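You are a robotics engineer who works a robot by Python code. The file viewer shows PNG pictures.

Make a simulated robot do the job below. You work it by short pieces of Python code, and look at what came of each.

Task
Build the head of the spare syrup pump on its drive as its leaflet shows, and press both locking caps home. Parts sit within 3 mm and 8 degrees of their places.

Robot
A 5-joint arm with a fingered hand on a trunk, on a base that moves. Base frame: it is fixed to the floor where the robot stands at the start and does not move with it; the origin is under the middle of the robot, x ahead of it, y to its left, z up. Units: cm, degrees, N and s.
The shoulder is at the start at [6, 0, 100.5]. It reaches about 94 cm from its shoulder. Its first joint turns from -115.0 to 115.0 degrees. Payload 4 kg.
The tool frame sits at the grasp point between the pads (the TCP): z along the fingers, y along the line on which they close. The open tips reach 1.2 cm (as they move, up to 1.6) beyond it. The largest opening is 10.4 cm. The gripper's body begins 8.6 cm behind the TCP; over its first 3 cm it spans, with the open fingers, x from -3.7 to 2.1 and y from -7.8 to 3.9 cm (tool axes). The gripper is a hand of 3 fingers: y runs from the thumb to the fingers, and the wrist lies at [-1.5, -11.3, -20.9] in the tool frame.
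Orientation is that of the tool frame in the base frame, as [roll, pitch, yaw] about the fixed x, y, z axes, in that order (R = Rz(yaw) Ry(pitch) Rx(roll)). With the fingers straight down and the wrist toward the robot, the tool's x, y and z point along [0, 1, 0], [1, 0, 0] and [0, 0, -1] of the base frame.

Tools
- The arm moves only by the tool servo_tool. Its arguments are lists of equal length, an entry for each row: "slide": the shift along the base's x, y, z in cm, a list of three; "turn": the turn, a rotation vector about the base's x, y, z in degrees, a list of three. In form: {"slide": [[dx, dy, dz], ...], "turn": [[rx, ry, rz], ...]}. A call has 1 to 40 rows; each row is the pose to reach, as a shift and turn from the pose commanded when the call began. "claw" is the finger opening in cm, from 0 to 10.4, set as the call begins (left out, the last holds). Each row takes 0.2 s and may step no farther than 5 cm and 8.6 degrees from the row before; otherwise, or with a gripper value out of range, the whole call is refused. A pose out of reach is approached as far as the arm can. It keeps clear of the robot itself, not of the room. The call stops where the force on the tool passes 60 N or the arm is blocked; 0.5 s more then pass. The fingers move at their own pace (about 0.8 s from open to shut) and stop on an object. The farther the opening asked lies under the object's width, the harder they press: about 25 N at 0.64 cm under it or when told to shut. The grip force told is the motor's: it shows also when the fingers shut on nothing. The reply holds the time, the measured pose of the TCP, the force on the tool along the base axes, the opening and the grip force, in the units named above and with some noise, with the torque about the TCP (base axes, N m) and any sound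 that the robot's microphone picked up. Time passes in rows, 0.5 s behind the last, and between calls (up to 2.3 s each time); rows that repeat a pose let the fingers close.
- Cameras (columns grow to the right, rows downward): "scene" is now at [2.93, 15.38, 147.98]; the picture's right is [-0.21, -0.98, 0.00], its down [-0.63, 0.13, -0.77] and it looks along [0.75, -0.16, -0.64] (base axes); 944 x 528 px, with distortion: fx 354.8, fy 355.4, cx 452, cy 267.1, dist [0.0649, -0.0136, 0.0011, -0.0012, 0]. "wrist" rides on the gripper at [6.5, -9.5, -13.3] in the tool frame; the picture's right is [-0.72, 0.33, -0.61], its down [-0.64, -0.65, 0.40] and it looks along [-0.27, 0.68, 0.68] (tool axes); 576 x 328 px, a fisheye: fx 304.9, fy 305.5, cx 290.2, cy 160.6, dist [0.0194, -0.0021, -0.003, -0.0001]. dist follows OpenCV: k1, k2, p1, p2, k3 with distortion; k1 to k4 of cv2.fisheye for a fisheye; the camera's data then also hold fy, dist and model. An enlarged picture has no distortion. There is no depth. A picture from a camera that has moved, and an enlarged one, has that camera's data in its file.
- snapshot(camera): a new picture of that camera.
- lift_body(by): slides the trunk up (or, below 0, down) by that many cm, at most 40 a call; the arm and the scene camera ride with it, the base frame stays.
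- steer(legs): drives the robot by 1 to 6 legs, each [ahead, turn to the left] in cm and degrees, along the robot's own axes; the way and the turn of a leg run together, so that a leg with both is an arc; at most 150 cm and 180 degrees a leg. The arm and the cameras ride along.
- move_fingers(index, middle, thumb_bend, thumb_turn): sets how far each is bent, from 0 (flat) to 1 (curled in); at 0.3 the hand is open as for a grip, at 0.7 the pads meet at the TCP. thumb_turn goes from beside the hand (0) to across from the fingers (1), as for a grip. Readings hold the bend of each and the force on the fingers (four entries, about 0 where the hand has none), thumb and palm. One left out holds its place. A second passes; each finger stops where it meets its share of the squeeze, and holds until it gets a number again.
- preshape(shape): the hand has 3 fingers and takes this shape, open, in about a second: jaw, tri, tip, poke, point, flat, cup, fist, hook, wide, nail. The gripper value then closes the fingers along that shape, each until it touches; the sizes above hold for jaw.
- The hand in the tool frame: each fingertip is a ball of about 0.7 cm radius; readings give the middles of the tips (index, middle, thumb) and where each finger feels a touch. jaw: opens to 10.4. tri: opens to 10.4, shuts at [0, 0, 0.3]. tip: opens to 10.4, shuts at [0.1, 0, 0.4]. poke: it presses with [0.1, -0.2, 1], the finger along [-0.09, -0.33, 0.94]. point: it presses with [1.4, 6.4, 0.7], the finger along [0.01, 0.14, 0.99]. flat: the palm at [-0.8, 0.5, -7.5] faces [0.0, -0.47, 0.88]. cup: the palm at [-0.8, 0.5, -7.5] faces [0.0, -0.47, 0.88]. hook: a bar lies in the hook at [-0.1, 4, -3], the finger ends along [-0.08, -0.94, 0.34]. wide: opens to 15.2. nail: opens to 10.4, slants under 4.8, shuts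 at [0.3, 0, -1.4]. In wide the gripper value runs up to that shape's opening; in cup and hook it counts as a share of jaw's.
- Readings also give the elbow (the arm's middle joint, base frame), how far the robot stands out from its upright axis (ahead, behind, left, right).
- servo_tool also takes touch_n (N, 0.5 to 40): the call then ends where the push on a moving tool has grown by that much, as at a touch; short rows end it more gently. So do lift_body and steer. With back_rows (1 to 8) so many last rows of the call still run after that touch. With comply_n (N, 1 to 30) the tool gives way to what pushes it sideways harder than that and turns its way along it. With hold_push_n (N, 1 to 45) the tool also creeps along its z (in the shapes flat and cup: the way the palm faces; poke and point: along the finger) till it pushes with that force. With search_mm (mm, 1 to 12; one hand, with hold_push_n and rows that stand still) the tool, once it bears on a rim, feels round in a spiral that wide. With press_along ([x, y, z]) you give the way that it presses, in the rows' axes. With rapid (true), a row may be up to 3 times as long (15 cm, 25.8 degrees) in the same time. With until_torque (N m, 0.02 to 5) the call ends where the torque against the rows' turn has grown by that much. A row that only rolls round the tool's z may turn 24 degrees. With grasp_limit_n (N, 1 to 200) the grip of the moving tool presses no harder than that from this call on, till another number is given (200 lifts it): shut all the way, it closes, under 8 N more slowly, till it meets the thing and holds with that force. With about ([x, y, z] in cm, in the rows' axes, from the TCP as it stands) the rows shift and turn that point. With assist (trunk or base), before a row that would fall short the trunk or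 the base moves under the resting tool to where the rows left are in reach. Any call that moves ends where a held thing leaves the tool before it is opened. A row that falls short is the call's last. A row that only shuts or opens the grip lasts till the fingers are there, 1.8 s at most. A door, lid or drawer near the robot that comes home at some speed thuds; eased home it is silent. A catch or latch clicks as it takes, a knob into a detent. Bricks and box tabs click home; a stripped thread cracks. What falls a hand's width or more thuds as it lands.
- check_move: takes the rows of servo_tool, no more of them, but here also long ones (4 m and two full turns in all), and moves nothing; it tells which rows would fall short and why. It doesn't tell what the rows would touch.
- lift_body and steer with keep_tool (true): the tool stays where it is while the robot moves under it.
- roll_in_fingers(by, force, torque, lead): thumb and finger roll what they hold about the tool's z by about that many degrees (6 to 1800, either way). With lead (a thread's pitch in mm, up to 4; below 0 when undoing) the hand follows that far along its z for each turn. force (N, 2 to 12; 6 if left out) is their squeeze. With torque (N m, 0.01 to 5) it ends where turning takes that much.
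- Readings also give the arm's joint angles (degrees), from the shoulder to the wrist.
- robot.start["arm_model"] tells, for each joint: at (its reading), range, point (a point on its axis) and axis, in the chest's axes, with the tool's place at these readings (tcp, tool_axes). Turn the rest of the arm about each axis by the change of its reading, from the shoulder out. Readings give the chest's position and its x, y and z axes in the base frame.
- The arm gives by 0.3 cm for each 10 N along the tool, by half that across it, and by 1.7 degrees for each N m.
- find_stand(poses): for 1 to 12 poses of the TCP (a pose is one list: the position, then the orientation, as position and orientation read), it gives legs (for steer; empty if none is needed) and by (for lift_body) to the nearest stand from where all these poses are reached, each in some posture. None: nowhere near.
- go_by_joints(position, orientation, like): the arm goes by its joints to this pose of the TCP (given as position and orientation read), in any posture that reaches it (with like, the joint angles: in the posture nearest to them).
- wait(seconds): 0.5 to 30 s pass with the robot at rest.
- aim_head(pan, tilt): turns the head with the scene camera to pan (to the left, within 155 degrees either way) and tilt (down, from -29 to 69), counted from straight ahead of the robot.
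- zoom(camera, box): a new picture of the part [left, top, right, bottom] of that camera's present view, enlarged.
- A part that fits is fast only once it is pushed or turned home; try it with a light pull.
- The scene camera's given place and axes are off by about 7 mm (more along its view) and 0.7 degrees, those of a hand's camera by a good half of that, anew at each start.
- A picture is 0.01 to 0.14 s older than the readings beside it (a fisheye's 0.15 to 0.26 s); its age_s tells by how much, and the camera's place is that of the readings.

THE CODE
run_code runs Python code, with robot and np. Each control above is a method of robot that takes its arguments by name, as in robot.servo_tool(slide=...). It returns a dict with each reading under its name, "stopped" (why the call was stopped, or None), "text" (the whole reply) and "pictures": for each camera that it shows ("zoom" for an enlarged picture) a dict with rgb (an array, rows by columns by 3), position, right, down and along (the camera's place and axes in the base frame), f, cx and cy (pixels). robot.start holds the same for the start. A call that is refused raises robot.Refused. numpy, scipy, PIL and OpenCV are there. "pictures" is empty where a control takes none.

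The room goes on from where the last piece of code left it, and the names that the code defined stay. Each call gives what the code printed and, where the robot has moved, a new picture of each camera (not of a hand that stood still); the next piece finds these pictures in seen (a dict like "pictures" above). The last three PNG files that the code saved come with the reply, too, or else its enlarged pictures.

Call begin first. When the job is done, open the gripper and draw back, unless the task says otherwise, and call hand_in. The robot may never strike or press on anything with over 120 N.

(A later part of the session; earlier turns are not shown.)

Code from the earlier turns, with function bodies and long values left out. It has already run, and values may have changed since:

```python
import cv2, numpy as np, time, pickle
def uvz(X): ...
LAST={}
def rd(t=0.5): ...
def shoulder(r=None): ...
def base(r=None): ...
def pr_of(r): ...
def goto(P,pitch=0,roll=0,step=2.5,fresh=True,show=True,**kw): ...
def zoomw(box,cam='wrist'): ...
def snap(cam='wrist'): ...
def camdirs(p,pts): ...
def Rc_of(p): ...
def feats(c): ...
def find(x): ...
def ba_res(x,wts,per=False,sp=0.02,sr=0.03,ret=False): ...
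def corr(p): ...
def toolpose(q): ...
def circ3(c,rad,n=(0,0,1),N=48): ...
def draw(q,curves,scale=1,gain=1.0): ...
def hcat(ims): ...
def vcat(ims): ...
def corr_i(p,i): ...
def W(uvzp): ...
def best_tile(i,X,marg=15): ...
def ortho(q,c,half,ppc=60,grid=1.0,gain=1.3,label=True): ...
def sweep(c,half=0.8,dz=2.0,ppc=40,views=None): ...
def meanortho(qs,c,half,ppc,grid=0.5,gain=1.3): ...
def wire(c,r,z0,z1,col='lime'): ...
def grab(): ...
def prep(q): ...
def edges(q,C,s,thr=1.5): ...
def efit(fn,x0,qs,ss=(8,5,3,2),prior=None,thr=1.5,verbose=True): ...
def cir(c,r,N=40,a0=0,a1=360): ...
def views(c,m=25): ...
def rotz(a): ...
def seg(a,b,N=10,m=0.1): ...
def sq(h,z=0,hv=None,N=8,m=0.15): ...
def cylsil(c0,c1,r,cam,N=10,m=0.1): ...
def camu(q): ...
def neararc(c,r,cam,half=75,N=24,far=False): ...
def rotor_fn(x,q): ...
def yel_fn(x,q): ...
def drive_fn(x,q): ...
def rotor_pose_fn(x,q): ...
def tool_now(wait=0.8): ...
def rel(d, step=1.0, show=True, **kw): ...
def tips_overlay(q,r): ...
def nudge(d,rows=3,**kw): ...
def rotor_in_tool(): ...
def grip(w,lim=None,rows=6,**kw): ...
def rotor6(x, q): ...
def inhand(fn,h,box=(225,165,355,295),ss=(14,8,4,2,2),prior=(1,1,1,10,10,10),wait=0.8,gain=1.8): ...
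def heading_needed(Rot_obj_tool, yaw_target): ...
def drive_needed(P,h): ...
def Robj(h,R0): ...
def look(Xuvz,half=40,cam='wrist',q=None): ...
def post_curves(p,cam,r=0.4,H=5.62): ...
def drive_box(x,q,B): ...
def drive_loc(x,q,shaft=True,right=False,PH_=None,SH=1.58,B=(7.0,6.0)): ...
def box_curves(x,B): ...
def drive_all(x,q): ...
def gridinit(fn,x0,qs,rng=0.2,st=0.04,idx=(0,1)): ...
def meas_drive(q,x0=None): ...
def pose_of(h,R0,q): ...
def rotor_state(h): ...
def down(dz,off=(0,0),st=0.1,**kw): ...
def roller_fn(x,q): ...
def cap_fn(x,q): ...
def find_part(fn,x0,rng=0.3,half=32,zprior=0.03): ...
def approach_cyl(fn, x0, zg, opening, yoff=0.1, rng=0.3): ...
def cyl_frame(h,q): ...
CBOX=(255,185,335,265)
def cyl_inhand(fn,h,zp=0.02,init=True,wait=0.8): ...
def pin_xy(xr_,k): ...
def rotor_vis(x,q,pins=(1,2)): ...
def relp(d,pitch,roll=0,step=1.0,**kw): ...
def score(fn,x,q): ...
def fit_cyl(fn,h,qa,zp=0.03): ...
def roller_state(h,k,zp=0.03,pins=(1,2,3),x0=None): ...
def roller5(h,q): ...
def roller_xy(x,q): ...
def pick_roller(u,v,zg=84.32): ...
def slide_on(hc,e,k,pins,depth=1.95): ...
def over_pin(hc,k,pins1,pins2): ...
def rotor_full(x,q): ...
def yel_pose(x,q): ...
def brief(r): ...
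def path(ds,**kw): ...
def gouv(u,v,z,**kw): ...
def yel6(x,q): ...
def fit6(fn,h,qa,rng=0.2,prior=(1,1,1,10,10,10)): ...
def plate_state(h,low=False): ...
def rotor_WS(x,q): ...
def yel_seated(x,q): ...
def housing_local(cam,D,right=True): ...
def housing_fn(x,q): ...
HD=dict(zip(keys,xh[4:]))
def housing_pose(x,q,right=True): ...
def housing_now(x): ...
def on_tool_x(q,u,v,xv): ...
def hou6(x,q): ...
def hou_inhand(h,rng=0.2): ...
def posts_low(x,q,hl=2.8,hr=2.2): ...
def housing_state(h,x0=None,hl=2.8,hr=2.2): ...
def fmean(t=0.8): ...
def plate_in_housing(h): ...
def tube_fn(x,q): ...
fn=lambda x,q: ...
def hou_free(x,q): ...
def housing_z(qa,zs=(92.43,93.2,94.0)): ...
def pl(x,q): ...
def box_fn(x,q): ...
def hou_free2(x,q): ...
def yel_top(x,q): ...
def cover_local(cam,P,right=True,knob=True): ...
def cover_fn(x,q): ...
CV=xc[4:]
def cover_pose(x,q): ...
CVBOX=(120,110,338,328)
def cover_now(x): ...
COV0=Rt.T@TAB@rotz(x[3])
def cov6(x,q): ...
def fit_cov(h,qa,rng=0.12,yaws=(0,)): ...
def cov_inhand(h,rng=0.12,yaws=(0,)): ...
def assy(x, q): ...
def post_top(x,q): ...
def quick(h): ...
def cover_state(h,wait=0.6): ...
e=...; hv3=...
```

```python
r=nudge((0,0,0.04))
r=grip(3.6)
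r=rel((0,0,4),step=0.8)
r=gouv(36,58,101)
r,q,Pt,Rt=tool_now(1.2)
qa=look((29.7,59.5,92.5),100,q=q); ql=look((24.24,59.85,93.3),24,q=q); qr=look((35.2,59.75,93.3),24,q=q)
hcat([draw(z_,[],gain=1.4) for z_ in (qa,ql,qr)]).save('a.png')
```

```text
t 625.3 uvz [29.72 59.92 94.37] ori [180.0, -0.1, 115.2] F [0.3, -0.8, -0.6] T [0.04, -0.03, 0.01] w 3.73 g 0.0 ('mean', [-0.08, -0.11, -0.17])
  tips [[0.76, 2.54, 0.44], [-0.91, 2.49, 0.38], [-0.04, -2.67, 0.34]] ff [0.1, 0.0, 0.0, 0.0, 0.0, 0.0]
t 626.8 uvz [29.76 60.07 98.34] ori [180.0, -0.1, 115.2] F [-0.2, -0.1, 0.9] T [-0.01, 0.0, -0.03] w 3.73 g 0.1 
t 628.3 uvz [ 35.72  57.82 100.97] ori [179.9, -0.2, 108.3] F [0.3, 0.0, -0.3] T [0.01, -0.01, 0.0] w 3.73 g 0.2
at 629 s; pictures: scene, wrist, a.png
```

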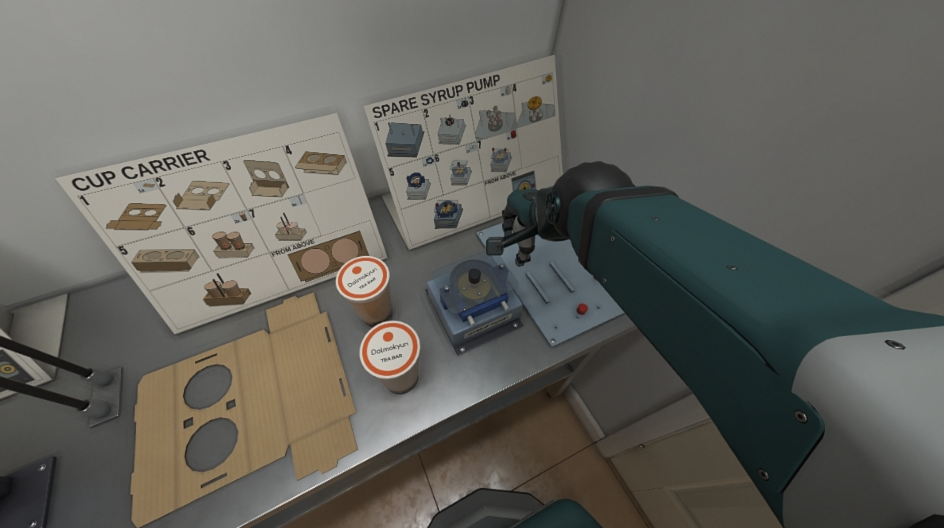

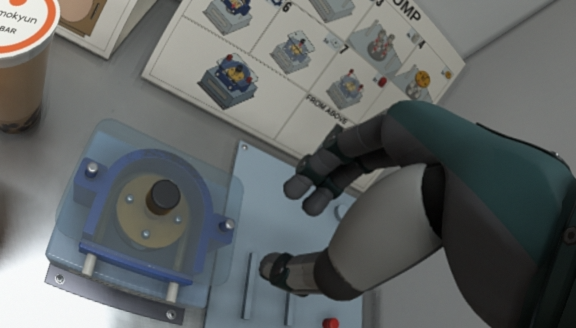

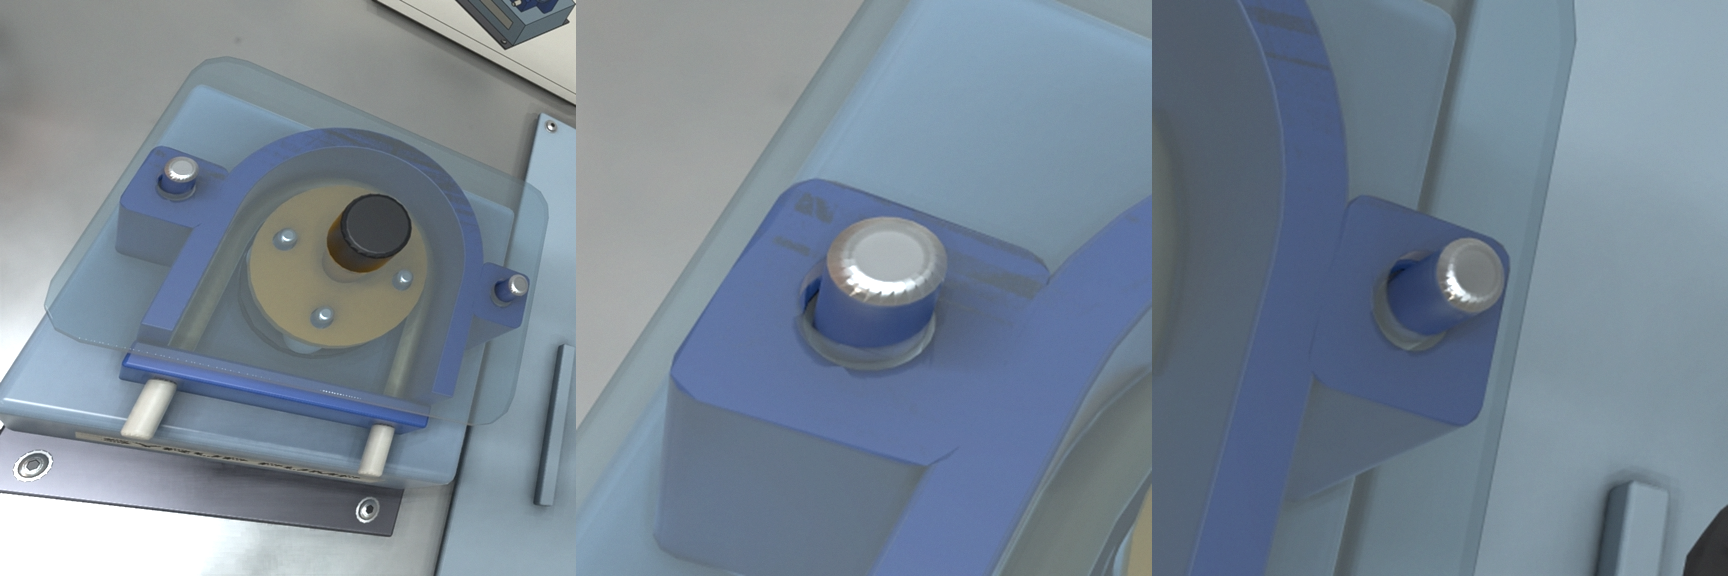

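```python
r=brief(robot.steer(legs=[[15,0]])); print(base(),uvz(shoulder()))
CAPR=0.89; CAPH=1.53
def cap_xy(x,q):
    c=np.array(x[:3]); cam=camu(q)
    L=[neararc(c-[0,0,0.08],CAPR,cam,80,20,far=True),neararc(c-[0,0,CAPH-0.04],CAPR,cam,70,20)]+cylsil(c-[0,0,0.15],c-[0,0,CAPH-0.1],CAPR,cam,8)
    return [W(l) for l in L]
gouv(48.55,49.45,94,claw=2.9)
x,Pt,Rt=approach_cyl(cap_xy,[48.55,49.45,84.2],84.05,2.9,yoff=0.0)
```

```text
t 631.2 uvz [ 50.67  57.85 100.95] ori [180.0, -0.1, 108.5] F [0.2, -0.3, 0.0] T [-0.01, 0.01, -0.01] w 3.73 g 0.0 
[ 28.65   5.99 -52.3 ] [ 34.84   5.98 100.54]
t 633.1 uvz [48.47 49.62 93.92] ori [179.7, 0.2, 108.3] F [-0.5, -0.3, 0.2] T [0.01, -0.04, 0.0] w 2.79 g 0.1 
t 634.7 uvz [48.6  49.39 88.59] ori [-179.9, 0.0, 107.9] F [-0.5, 0.7, -0.4] T [0.01, 0.01, 0.05] w 2.81 g 0.0 
fit [48.51, 49.462, 84.205] n 28 med 0.18
t 638.3 uvz [48.53 49.2  84.2 ] ori [-179.9, 0.1, 107.9] F [-0.2, 0.2, -0.2] T [0.01, -0.02, 0.0] w 2.81 g 0.0 
fit [48.632, 49.372, 84.219] n 28 med 0.21
part in tool [0.11 0.27 0.13] d [-0.02  0.29 -0.28]
fit [48.562, 49.28, 84.232] n 32 med 0.15
part in tool [ 0.1  -0.15 -0.31] d [-0.14 -0.11  0.16]
fit [48.74, 49.38, 84.229] n 31 med 0.16
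part in tool [-0.07 -0.03 -0.  ] d [ 0.05 -0.05 -0.15]
at 642 s; pictures: scene, wrist, a.png
```

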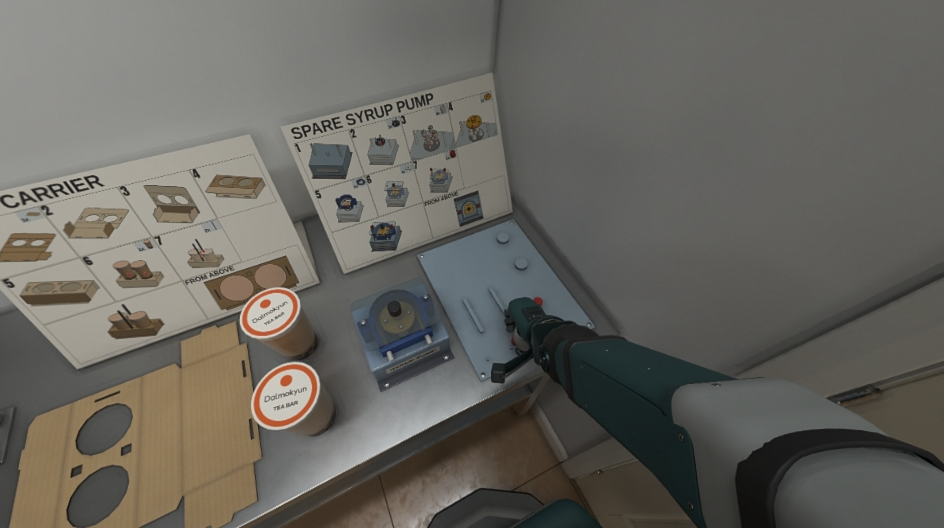

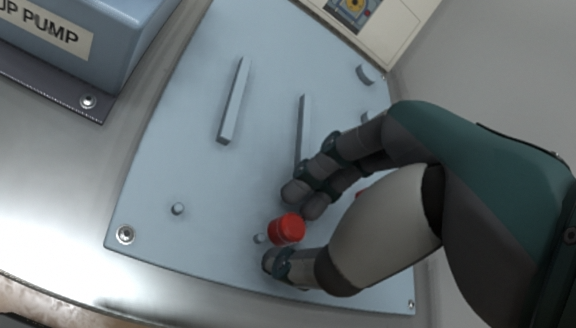

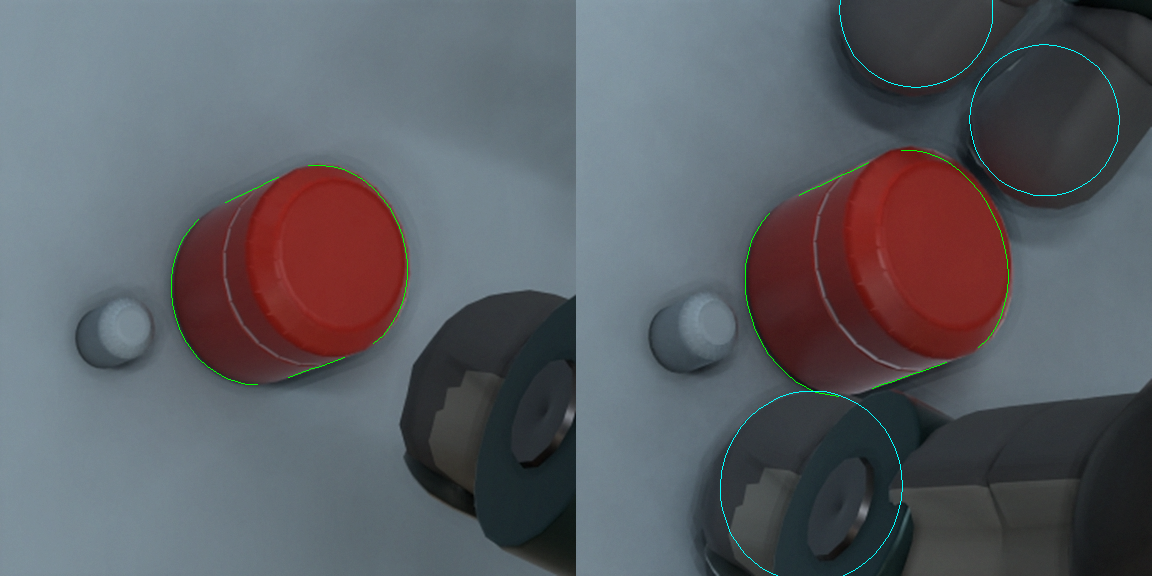

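```python
r=nudge((0.03,0,-0.12),touch_n=3)
x,qa,Pt,Rt,r=find_part(cap_xy,x,0.18,half=40); hc=np.r_[Rt.T@(W(x[:3])-Pt),0,0]; print(hc)
# cap profile from this picture
def cap_prof(x,q):
    c=np.array(x[:3]); cam=camu(q); rt,zt,zs,zc=x[3:]
    return cap_xy(x,q)[1:]+[W(l) for l in (neararc(c+[0,0,zt],rt,cam,80,20),neararc(c+[0,0,zt],rt,cam,60,16,far=True),neararc(c+[0,0,zs],CAPR,cam,70,20),neararc(c+[0,0,zc],CAPR,cam,60,20))]
xp=efit(cap_prof,np.r_[x[:3],0.68,0.1,-0.55,-0.15],[qa],ss=(8,5,3,2),prior=[1,1,0.001,1,1,1,1],thr=0.6)
o0=draw(qa,[(l,'lime') for l in cap_prof(xp,qa)],gain=1.5)
r=grip(0,7)
r=rel((0,0,3),step=0.6)
r=rd(0.8); qa=corr(zoomw(CBOX)); hcat([o0,draw(qa,[],gain=1.5)]).save('a.png')
```

```text
fit [48.541, 49.464, 84.227] n 24 med 0.14
[ 0.05 -0.06 -0.25  0.    0.  ]
fit [48.538, 49.466, 84.227, 0.712, 0.17, -0.48, -0.055] n 74 med 0.16
t 645.7 uvz [48.51 49.32 84.04] ori [179.9, -0.1, 108.0] F [0.0, 0.3, 0.5] T [0.01, 0.02, 0.03] w 0.78 g 4.8 ('mean', [0.0, 0.04, 0.14])
  tips [[1.05, 0.92, 0.44], [-0.88, 0.99, 0.4], [-0.13, -1.55, 0.29]] ff [3.9, 2.2, 0.0, 0.0, 5.7, 0.0]
t 647.0 uvz [48.5  49.51 86.79] ori [179.9, -0.1, 107.9] F [0.1, 0.2, 0.0] T [0.0, 0.0, -0.03] w 0.75 g 4.9
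at 648 s; pictures: scene, wrist, a.png
```

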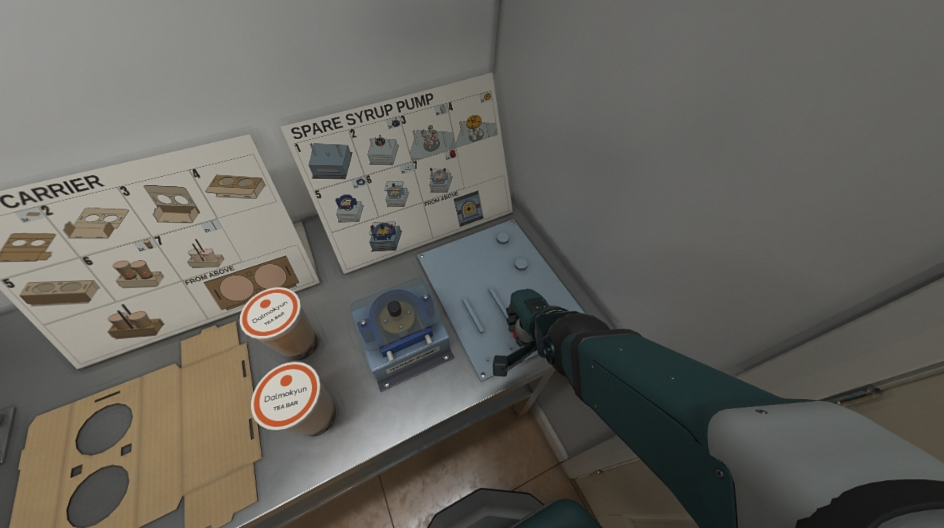

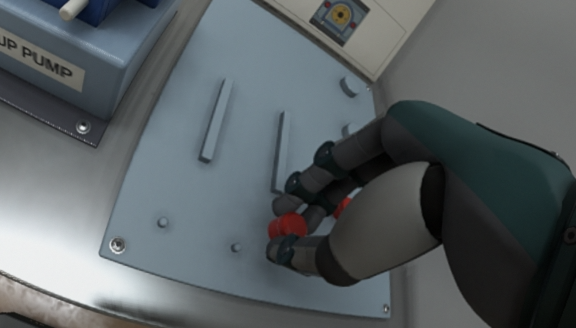

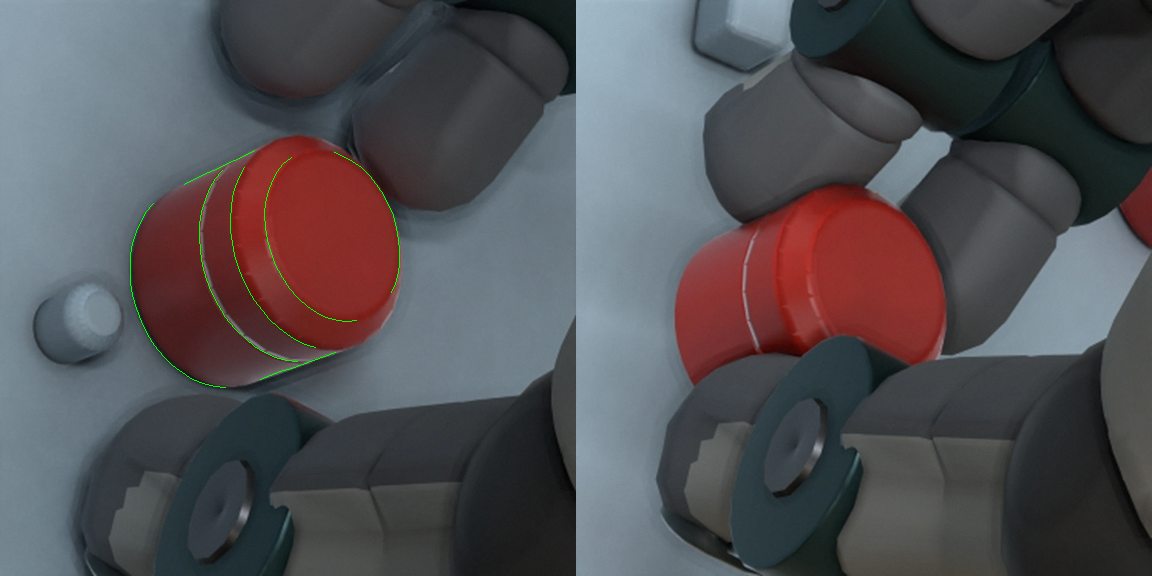

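```python
def cap5(h,q):
    c,R=cyl_frame(h,q); cam=R.T@(q['position']-c); a=np.degrees(np.arctan2(cam[1],cam[0]))
    L=[cir((0,0,0.17),0.712,14,a+150,a+225),cir((0,0,-1.49),CAPR,16,a-80,a+0),cir((0,0,-0.48),CAPR,14,a-65,a-5),cir((0,0,-0.055),CAPR,14,a-70,a-5),cir((0,0,0.17),0.712,12,a-60,a+0)]
    s=cylsil((0,0,-0.6),(0,0,-1.45),CAPR,cam,10); L+=[min(s,key=lambda l:l[0][1])]
    return [l@R.T+c for l in L]
hc[:2]=(0,-0.15); hc[2]=-0.2
hk=fit_cyl(cap5,hc,qa,0.05); print(hk); o0=draw(qa,[(l,'lime') for l in cap5(hk,qa)],gain=1.5)
POST={1:np.array([35.22,59.74,93.85]),-1:np.array([24.24,59.85,93.85])}
def post_top(x,q,lo=0.85,hi=0.2,top=True):
    p=np.array(x[:3]); cam=camu(q)
    L=cylsil(p-[0,0,lo],p-[0,0,hi],0.395,cam,10,0.02)
    if top: L+=[neararc(p-[0,0,0.12],0.395,cam,75,14,far=True)]
    return [W(l) for l in L]
def ring_fn(x,q):
    # housing edges seen through the cover; x = centre at housing top, yaw
    Rz=rotz(x[3]); c=np.array(x[:3]); L=housing_local(None,HD,False)
    L=[cir((0,0,-0.03),HD['Ro'],30,70,160),L[2],L[3],L[4],L[5],L[6],cir((0,0,-0.03),HD['Ri'],30,70,178)]
    return [W(l@Rz.T+c) for l in L]
def cap_state(h,sg,ref=None,zp=0.03):
    r,q,Pt,Rt=tool_now(); qa=corr(zoomw(CBOX)); h=fit_cyl(cap5,h,qa,zp)
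    c,R=cyl_frame(h,qa); b=uvz(c+R@[0,0,-1.53]); tilt=np.degrees(uvz(R[:,2])[:2])
    ims=[draw(qa,[(l,'lime') for l in cap5(h,qa)],gain=1.5)]
    qh_=look((28.5,60.3,92.5),95,q=q)
    xa=efit(ring_fn,gridinit(ring_fn,[29.73,59.75,92.5,-0.68],[qh_],0.2,0.04),[qh_],ss=(6,4,2,2),prior=[1,1,0.15,0.5],thr=0.6,verbose=False)
    p0=xa[:3]+rotz(-0.62)@[sg*5.49,0,1.33]+[0.035,0.05,0]
    if ref is None:
        qp=look(POST[sg]-[0,0,0.3],24,q=q)
        p=efit(post_top,gridinit(post_top,p0,[qp],0.14,0.02),[qp],ss=(5,3,2),prior=[1,1,0.005],thr=0.8,verbose=False); ref=p-p0
        ims.append(draw(qp,[(l,'red') for l in post_top(p,qp)],gain=1.5))
    else:
        p=p0+ref; ims[0]=draw(qa,[(l,'lime') for l in cap5(h,qa)]+[(l,'red') for l in post_top(p,qa)],gain=1.5)
    ims.append(draw(qh_,[(l,'red') for l in ring_fn(xa,qh_)],gain=1.5)); hcat(ims).save('a.png')
    print('h',h,'housing',xa,'ref',ref,'cap bottom - post top',b-p,'tilt',tilt,'F',r['contact_force'])
    return h,b-p,ref
gouv(48.5,50,99); gouv(35.2,59.8,99); gouv(35.2,59.9,97.0,touch_n=3)
hk,e,ref=cap_state(hk,1)
```

```text
[-0.01 -0.06 -0.17 -0.65 -0.74]
t 649.8 uvz [48.61 49.89 99.41] ori [179.9, 0.2, 108.6] F [0.4, 0.8, 0.6] T [0.02, -0.02, -0.02] w 0.75 g 7.2 
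t 652.2 uvz [35.19 59.84 98.74] ori [-180.0, 0.0, 125.6] F [0.1, -0.6, -0.5] T [-0.04, -0.03, 0.01] w 0.81 g 7.2 
t 653.8 uvz [35.22 59.85 97.11] ori [-179.9, 0.0, 125.6] F [0.2, 0.5, 0.4] T [0.01, -0.01, -0.02] w 0.75 g 7.0 
h [-0.05  0.05 -0.15  2.25 -1.39] housing [29.69 59.79 92.57 -0.91] ref [0.07 0.02 0.  ] cap bottom - post top [0.03 0.11 1.93] tilt [-1.38  2.37] F [-0.8, 0.5, 0.2]
at 655 s; pictures: scene, wrist, a.png
```

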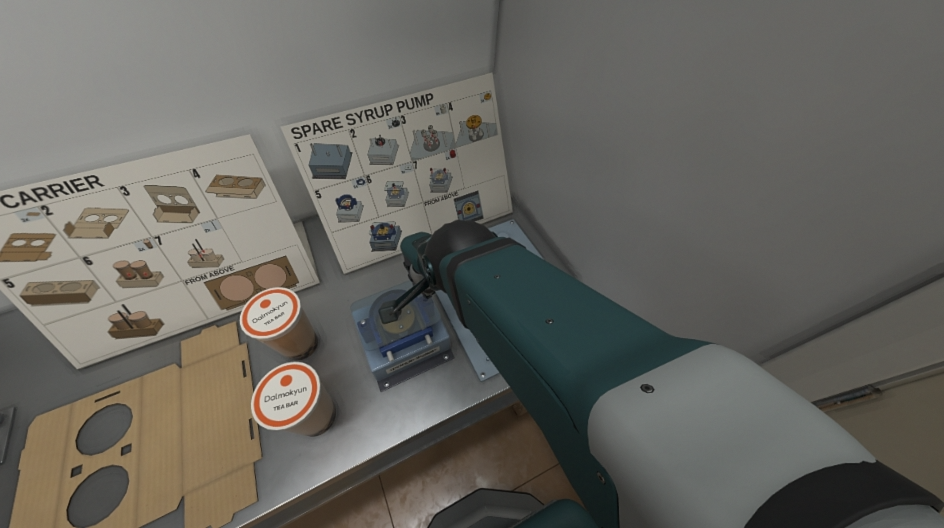

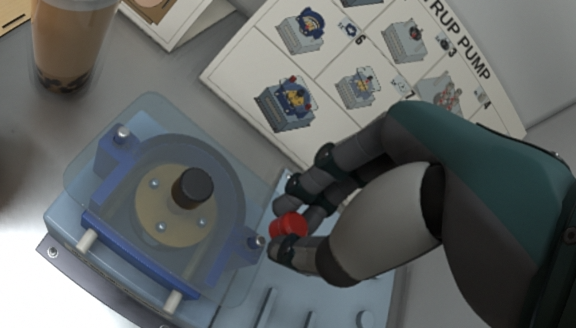

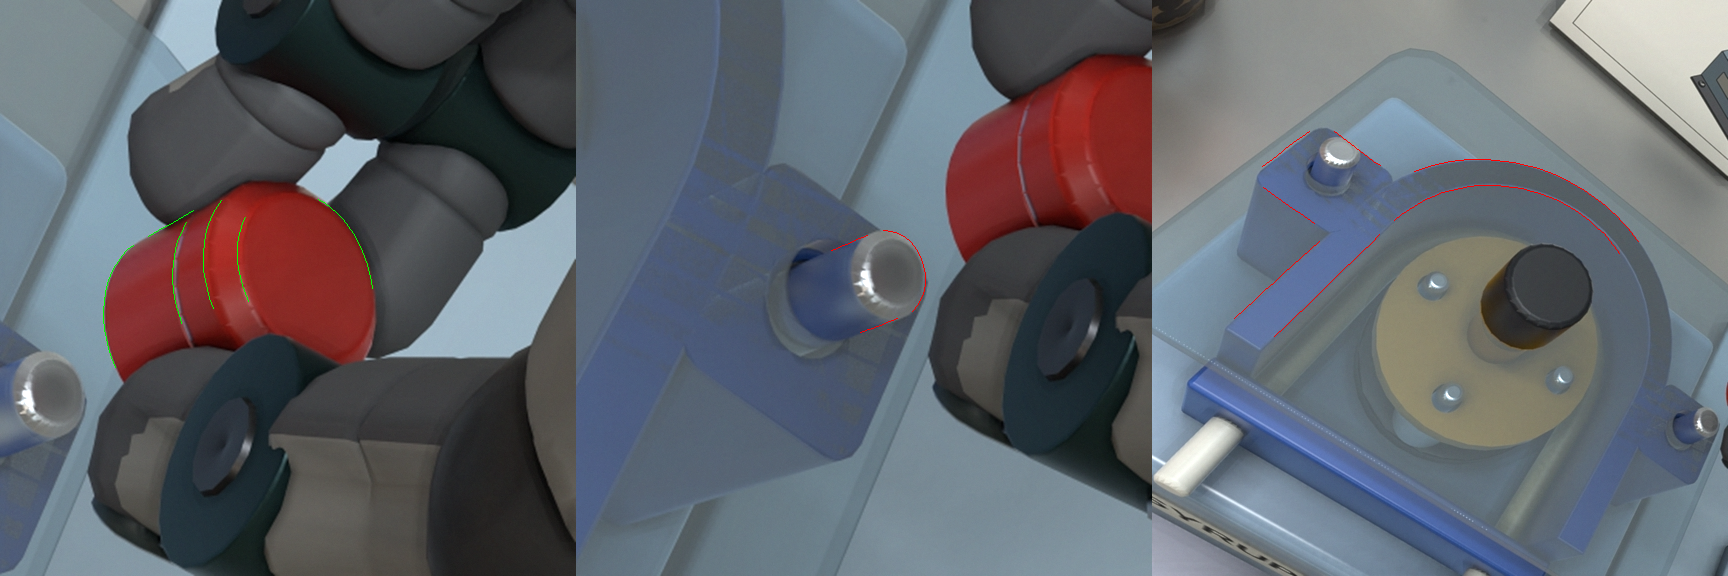

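```python
def cap_align(hk,e,sg,ref):
    r=path([(-e[0],-e[1],-(e[2]-0.4)*t) for t in np.linspace(0.25,1,4)],touch_n=3)
    hk,e,_=cap_state(hk,sg,ref)
    for i in range(3):
        if np.hypot(e[0],e[1])>0.07:
            nudge((-e[0]*0.85,-e[1]*0.85,(0.3-e[2])*0.6),touch_n=3); hk,e,_=cap_state(hk,sg,ref)
    return hk,e
hk[2]=-0.19
hk,e=cap_align(hk,e,1,ref)
```

```text
t 655.9 uvz [35.2  59.62 95.64] ori [-180.0, 0.0, 125.6] F [0.2, 1.3, 0.3] T [0.0, 0.04, 0.02] w 0.75 g 6.8 
h [-0.03  0.04 -0.17  2.79 -1.51] housing [29.63 59.71 92.35 -0.86] ref [0.07 0.02 0.  ] cap bottom - post top [-0.03 -0.09  0.56] tilt [-1.56  3.01] F [-0.2, 0.6, 0.2]
h [-0.12  0.03 -0.16  2.83  0.32] housing [29.79 59.81 92.43 -0.85] ref [0.07 0.02 0.  ] cap bottom - post top [ 0.02 -0.02  0.29] tilt [0.3  2.93] F [-0.8, 0.1, 0.2]
at 658 s; pictures: scene, wrist, a.png
```

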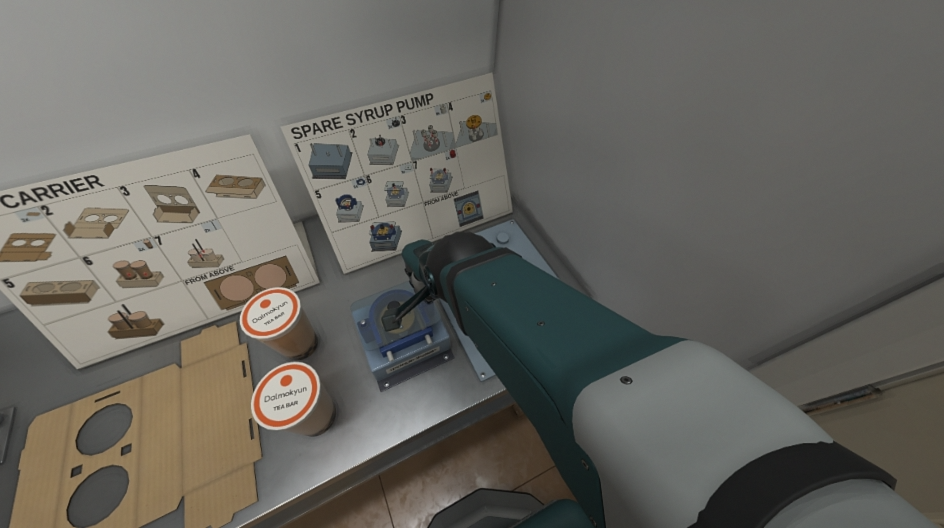

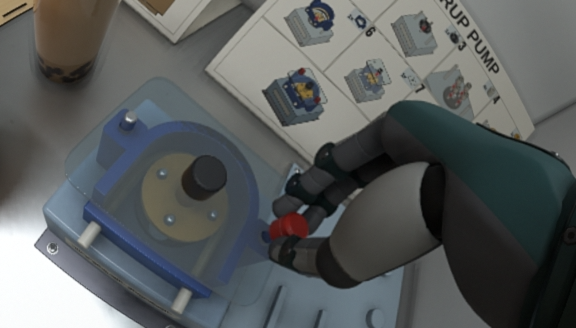

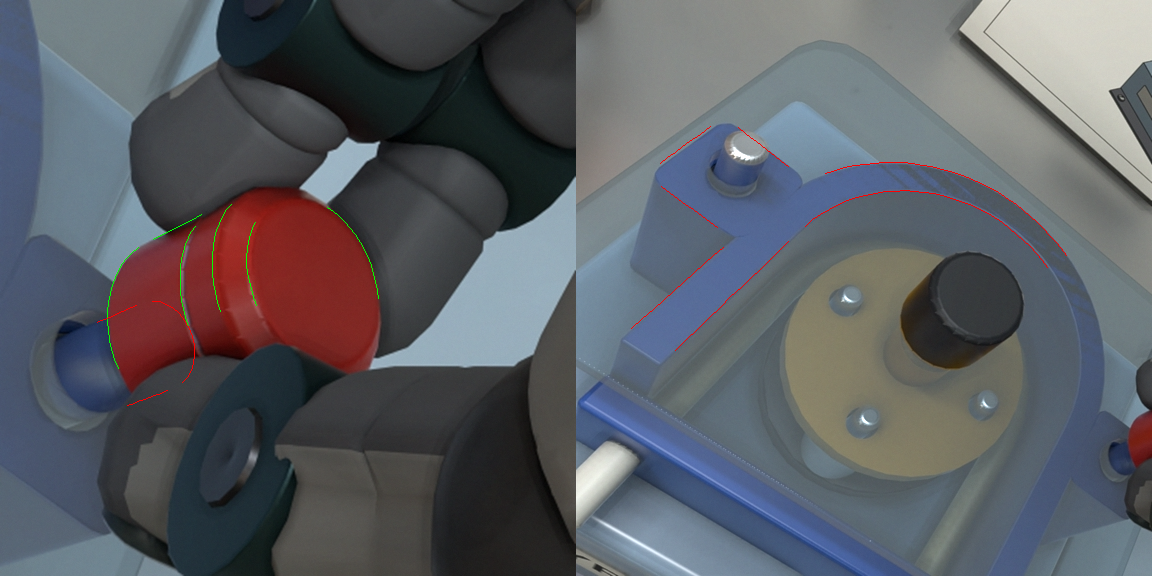

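```python
r=down(e[2]+1.1,st=0.06,touch_n=3); F=fmean()
hk,e,_=cap_state(hk,1,ref,zp=0.2)
```

```text
t 663.5 uvz [35.21 59.79 94.15] ori [-180.0, 0.0, 125.6] F [0.1, 1.1, 0.1] T [0.02, -0.01, 0.03] w 0.7 g 6.8 
   F uvz [-0.36  0.12  0.04] pos [35.21 59.79 94.15]
h [-0.11  0.01 -0.13  2.11  0.21] housing [29.61 59.78 92.5  -0.94] ref [0.07 0.02 0.  ] cap bottom - post top [ 0.07  0.08 -1.09] tilt [0.1  2.27] F [0.2, 0.5, -0.1]
at 665 s; pictures: scene, wrist, a.png
```

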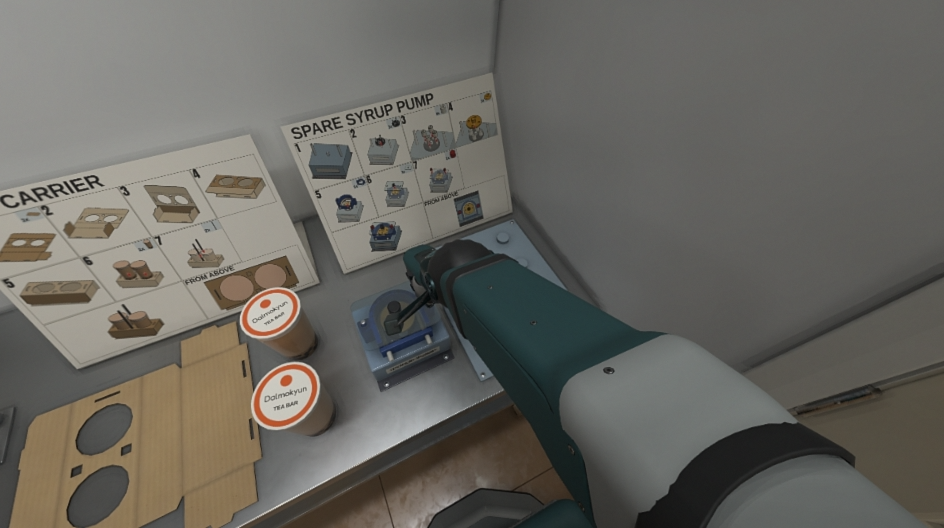

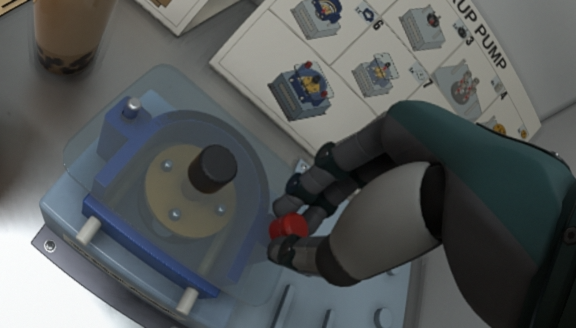

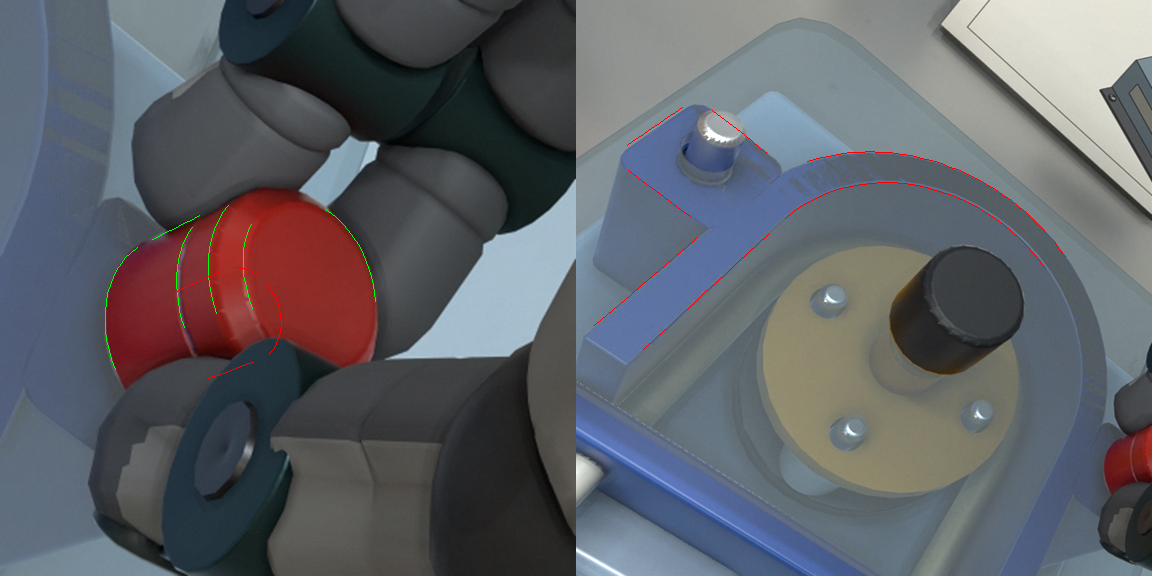

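```python
r=down(0.5,st=0.04,touch_n=3); F=fmean()
r=nudge((0,0,0.04)); r=grip(2.9)
r=rel((0,0,4.5),step=0.8)
r,q,Pt,Rt=tool_now()
def cap_on(x,q):
    c=np.array(x[:3]); cam=camu(q)
    L=[neararc(c+[0,0,0.17],0.712,cam,80,20),neararc(c+[0,0,0.17],0.712,cam,60,16,far=True),neararc(c+[0,0,-0.48],CAPR,cam,70,20),neararc(c+[0,0,-0.055],CAPR,cam,60,20),neararc(c-[0,0,1.49],CAPR,cam,70,20)]+cylsil(c-[0,0,0.15],c-[0,0,1.43],CAPR,cam,8)
    return [W(l) for l in L]
qa=look(POST[1],30,q=q); xk=efit(cap_on,gridinit(cap_on,POST[1]+[0,0,0.58],[qa],0.24,0.03),[qa],ss=(6,4,2,2),prior=[1,1,0.2],thr=0.6)
hcat([draw(qa,[(l,'lime') for l in cap_on(xk,qa)],gain=1.5),draw(qa,[],gain=1.5)]).save('a.png')
```

```text
t 666.5 uvz [35.22 59.76 94.11] ori [-180.0, 0.0, 125.6] F [-0.3, -0.2, 0.9] T [-0.03, 0.01, -0.02] w 0.7 g 7.2 
   !! ["stopped in row 5: the force on the tool changed by as much as was asked; the commanded pose now lies on the row's line, as far along as the tool got"]
   F uvz [-0.69  0.04  0.71] pos [35.22 59.77 94.11]
t 670.2 uvz [35.22 59.78 94.19] ori [-180.0, 0.0, 125.6] F [0.4, -0.2, -0.1] T [-0.01, 0.04, -0.04] w 2.85 g 0.0 ('mean', [0.01, -0.15, 0.14])
  tips [[0.88, 2.2, 0.4], [-0.89, 2.22, 0.42], [-0.02, -2.31, 0.34]] ff [0.1, 0.1, 0.0, 0.0, 0.0, 0.0]
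t 671.8 uvz [35.2  60.05 98.63] ori [-180.0, 0.0, 125.6] F [0.7, 0.4, -0.4] T [0.01, 0.06, -0.03] w 2.85 g 0.0 
fit [35.268, 59.61, 94.367] n 54 med 0.19
at 673 s; pictures: scene, wrist, a.png
```

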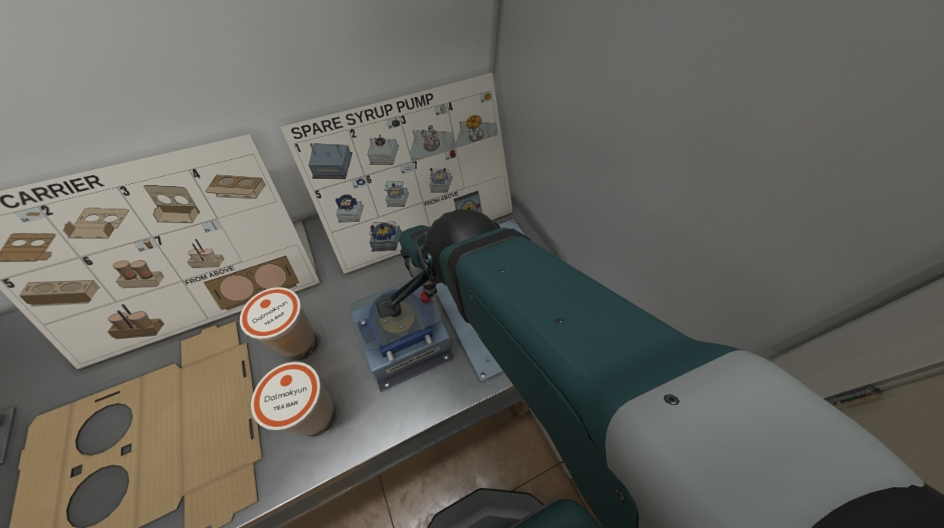

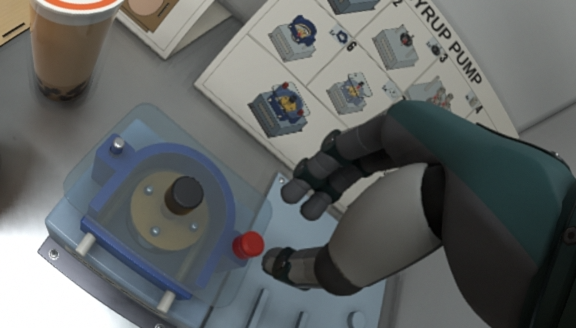

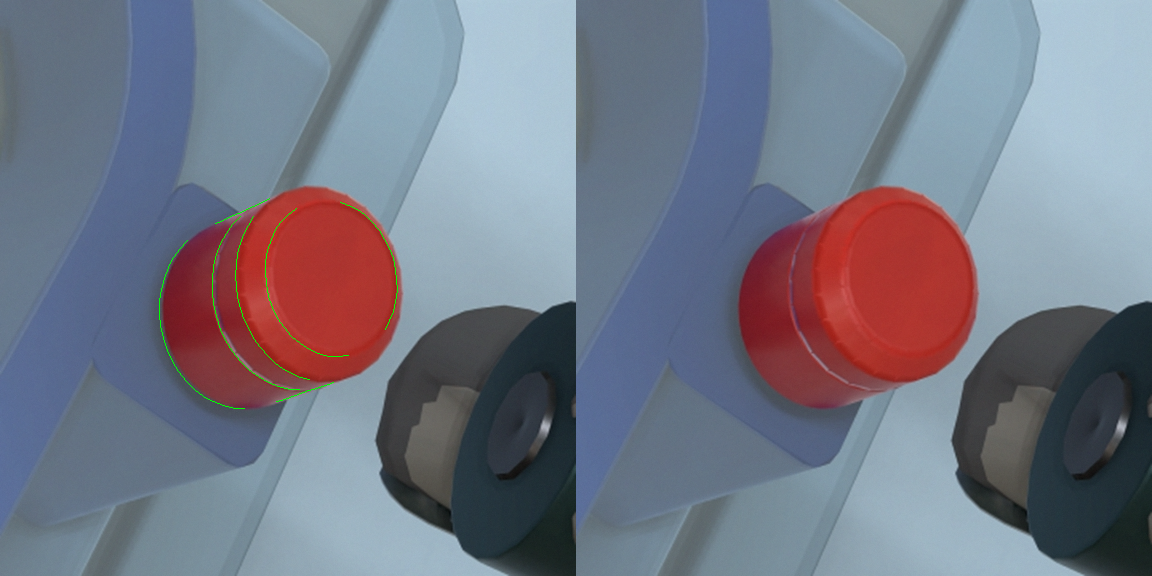

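```python
r=gouv(35.2,60.05,99.5)
r=gouv(56.5,54.4,99.5)
r=gouv(56.5,54.4,94,claw=2.9)
brief(r)
```

```text
t 673.7 uvz [35.23 59.8  99.38] ori [-180.0, 0.0, 125.6] F [-0.5, -0.6, 0.0] T [0.01, 0.01, 0.01] w 2.85 g 0.0 
t 676.4 uvz [56.34 54.23 99.77] ori [-179.8, -0.2, 101.7] F [0.5, 0.5, 0.8] T [-0.02, -0.02, 0.0] w 2.82 g 0.1 
t 678.0 uvz [56.64 54.51 94.05] ori [179.8, 0.1, 101.6] F [-0.3, -0.3, 0.9] T [0.0, 0.01, -0.02] w 2.82 g 0.1 
t 678.0 uvz [56.64 54.51 94.05] ori [179.8, 0.1, 101.6] F [-0.3, -0.3, 0.9] T [0.0, 0.01, -0.02] w 2.82 g 0.1
at 678 s; pictures: scene, wrist
```

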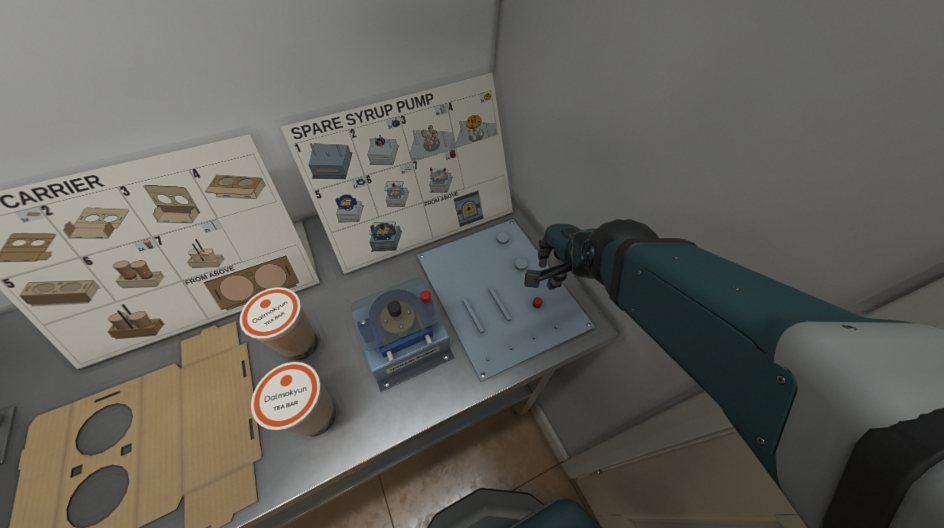

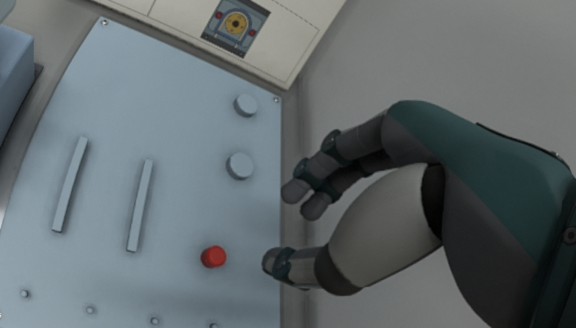

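```python
x,Pt,Rt=approach_cyl(cap_xy,[56.5,54.4,84.2],84.05,2.9,yoff=0.0)
```

```text
t 679.5 uvz [56.61 54.29 88.6 ] ori [-179.7, 0.1, 102.0] F [0.0, 0.1, 0.9] T [0.07, 0.01, 0.0] w 2.82 g 0.0 
fit [56.467, 54.28, 84.207] n 27 med 0.17
t 682.4 uvz [56.37 54.21 84.34] ori [-179.9, 0.0, 101.8] F [-0.1, -0.3, 0.1] T [-0.02, -0.01, 0.02] w 2.82 g 0.2 
fit [56.521, 54.296, 84.226] n 30 med 0.2
part in tool [-0.02  0.04  0.12] d [ 0.03  0.03 -0.27]
fit [56.531, 54.256, 84.243] n 28 med 0.24
part in tool [-0.02 -0.08 -0.11] d [-0.02 -0.08 -0.04]
fit [56.468, 54.338, 84.252] n 22 med 0.25
part in tool [-0.02  0.   -0.24] d [ 0.01 -0.01  0.09]
at 686 s; pictures: scene, wrist, a.png
```

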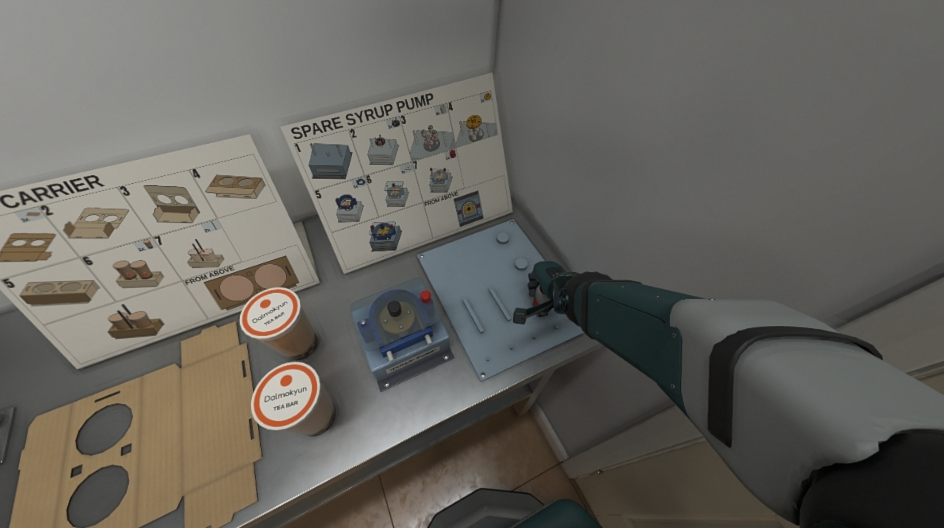

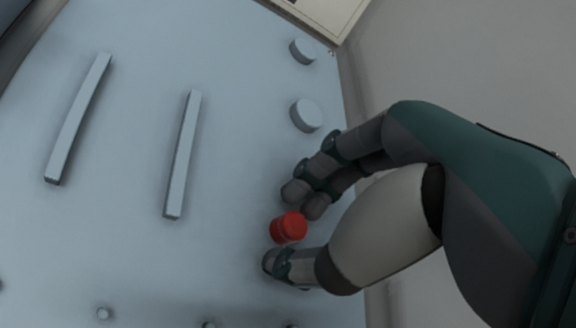

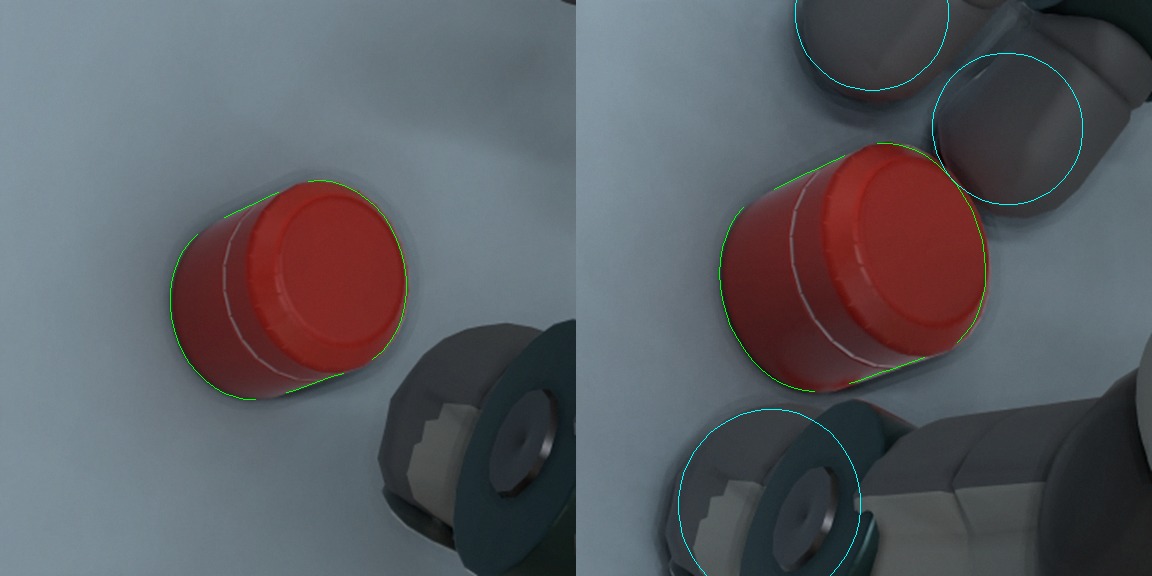

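```python
grip(0,7)
r=rel((0,0,3),step=0.6)
qa=corr(zoomw(CBOX)); hk=fit_cyl(cap5,[0,-0.1,-0.2,0,0],qa,0.05); print(hk)
draw(qa,[(l,'lime') for l in cap5(hk,qa)],gain=1.5).save('a.png')
```

```text
t 688.6 uvz [56.46 54.2  83.91] ori [-179.9, 0.0, 101.8] F [-0.8, -0.7, -0.2] T [0.01, 0.01, -0.03] w 0.92 g 6.8 ('mean', [-0.2, 0.1, -0.06])
  tips [[0.87, 1.29, 0.46], [-0.89, 1.26, 0.41], [0.0, -1.13, 0.26]] ff [4.1, 3.6, 0.1, 0.1, 6.6, 0.1]
t 690.1 uvz [56.34 54.5  87.  ] ori [179.6, 0.0, 101.9] F [-0.7, -0.8, 0.3] T [-0.02, 0.0, -0.01] w 0.92 g 6.9 
[-0.1   0.12 -0.21  1.27  0.95]
at 690 s; pictures: scene, wrist, a.png
```

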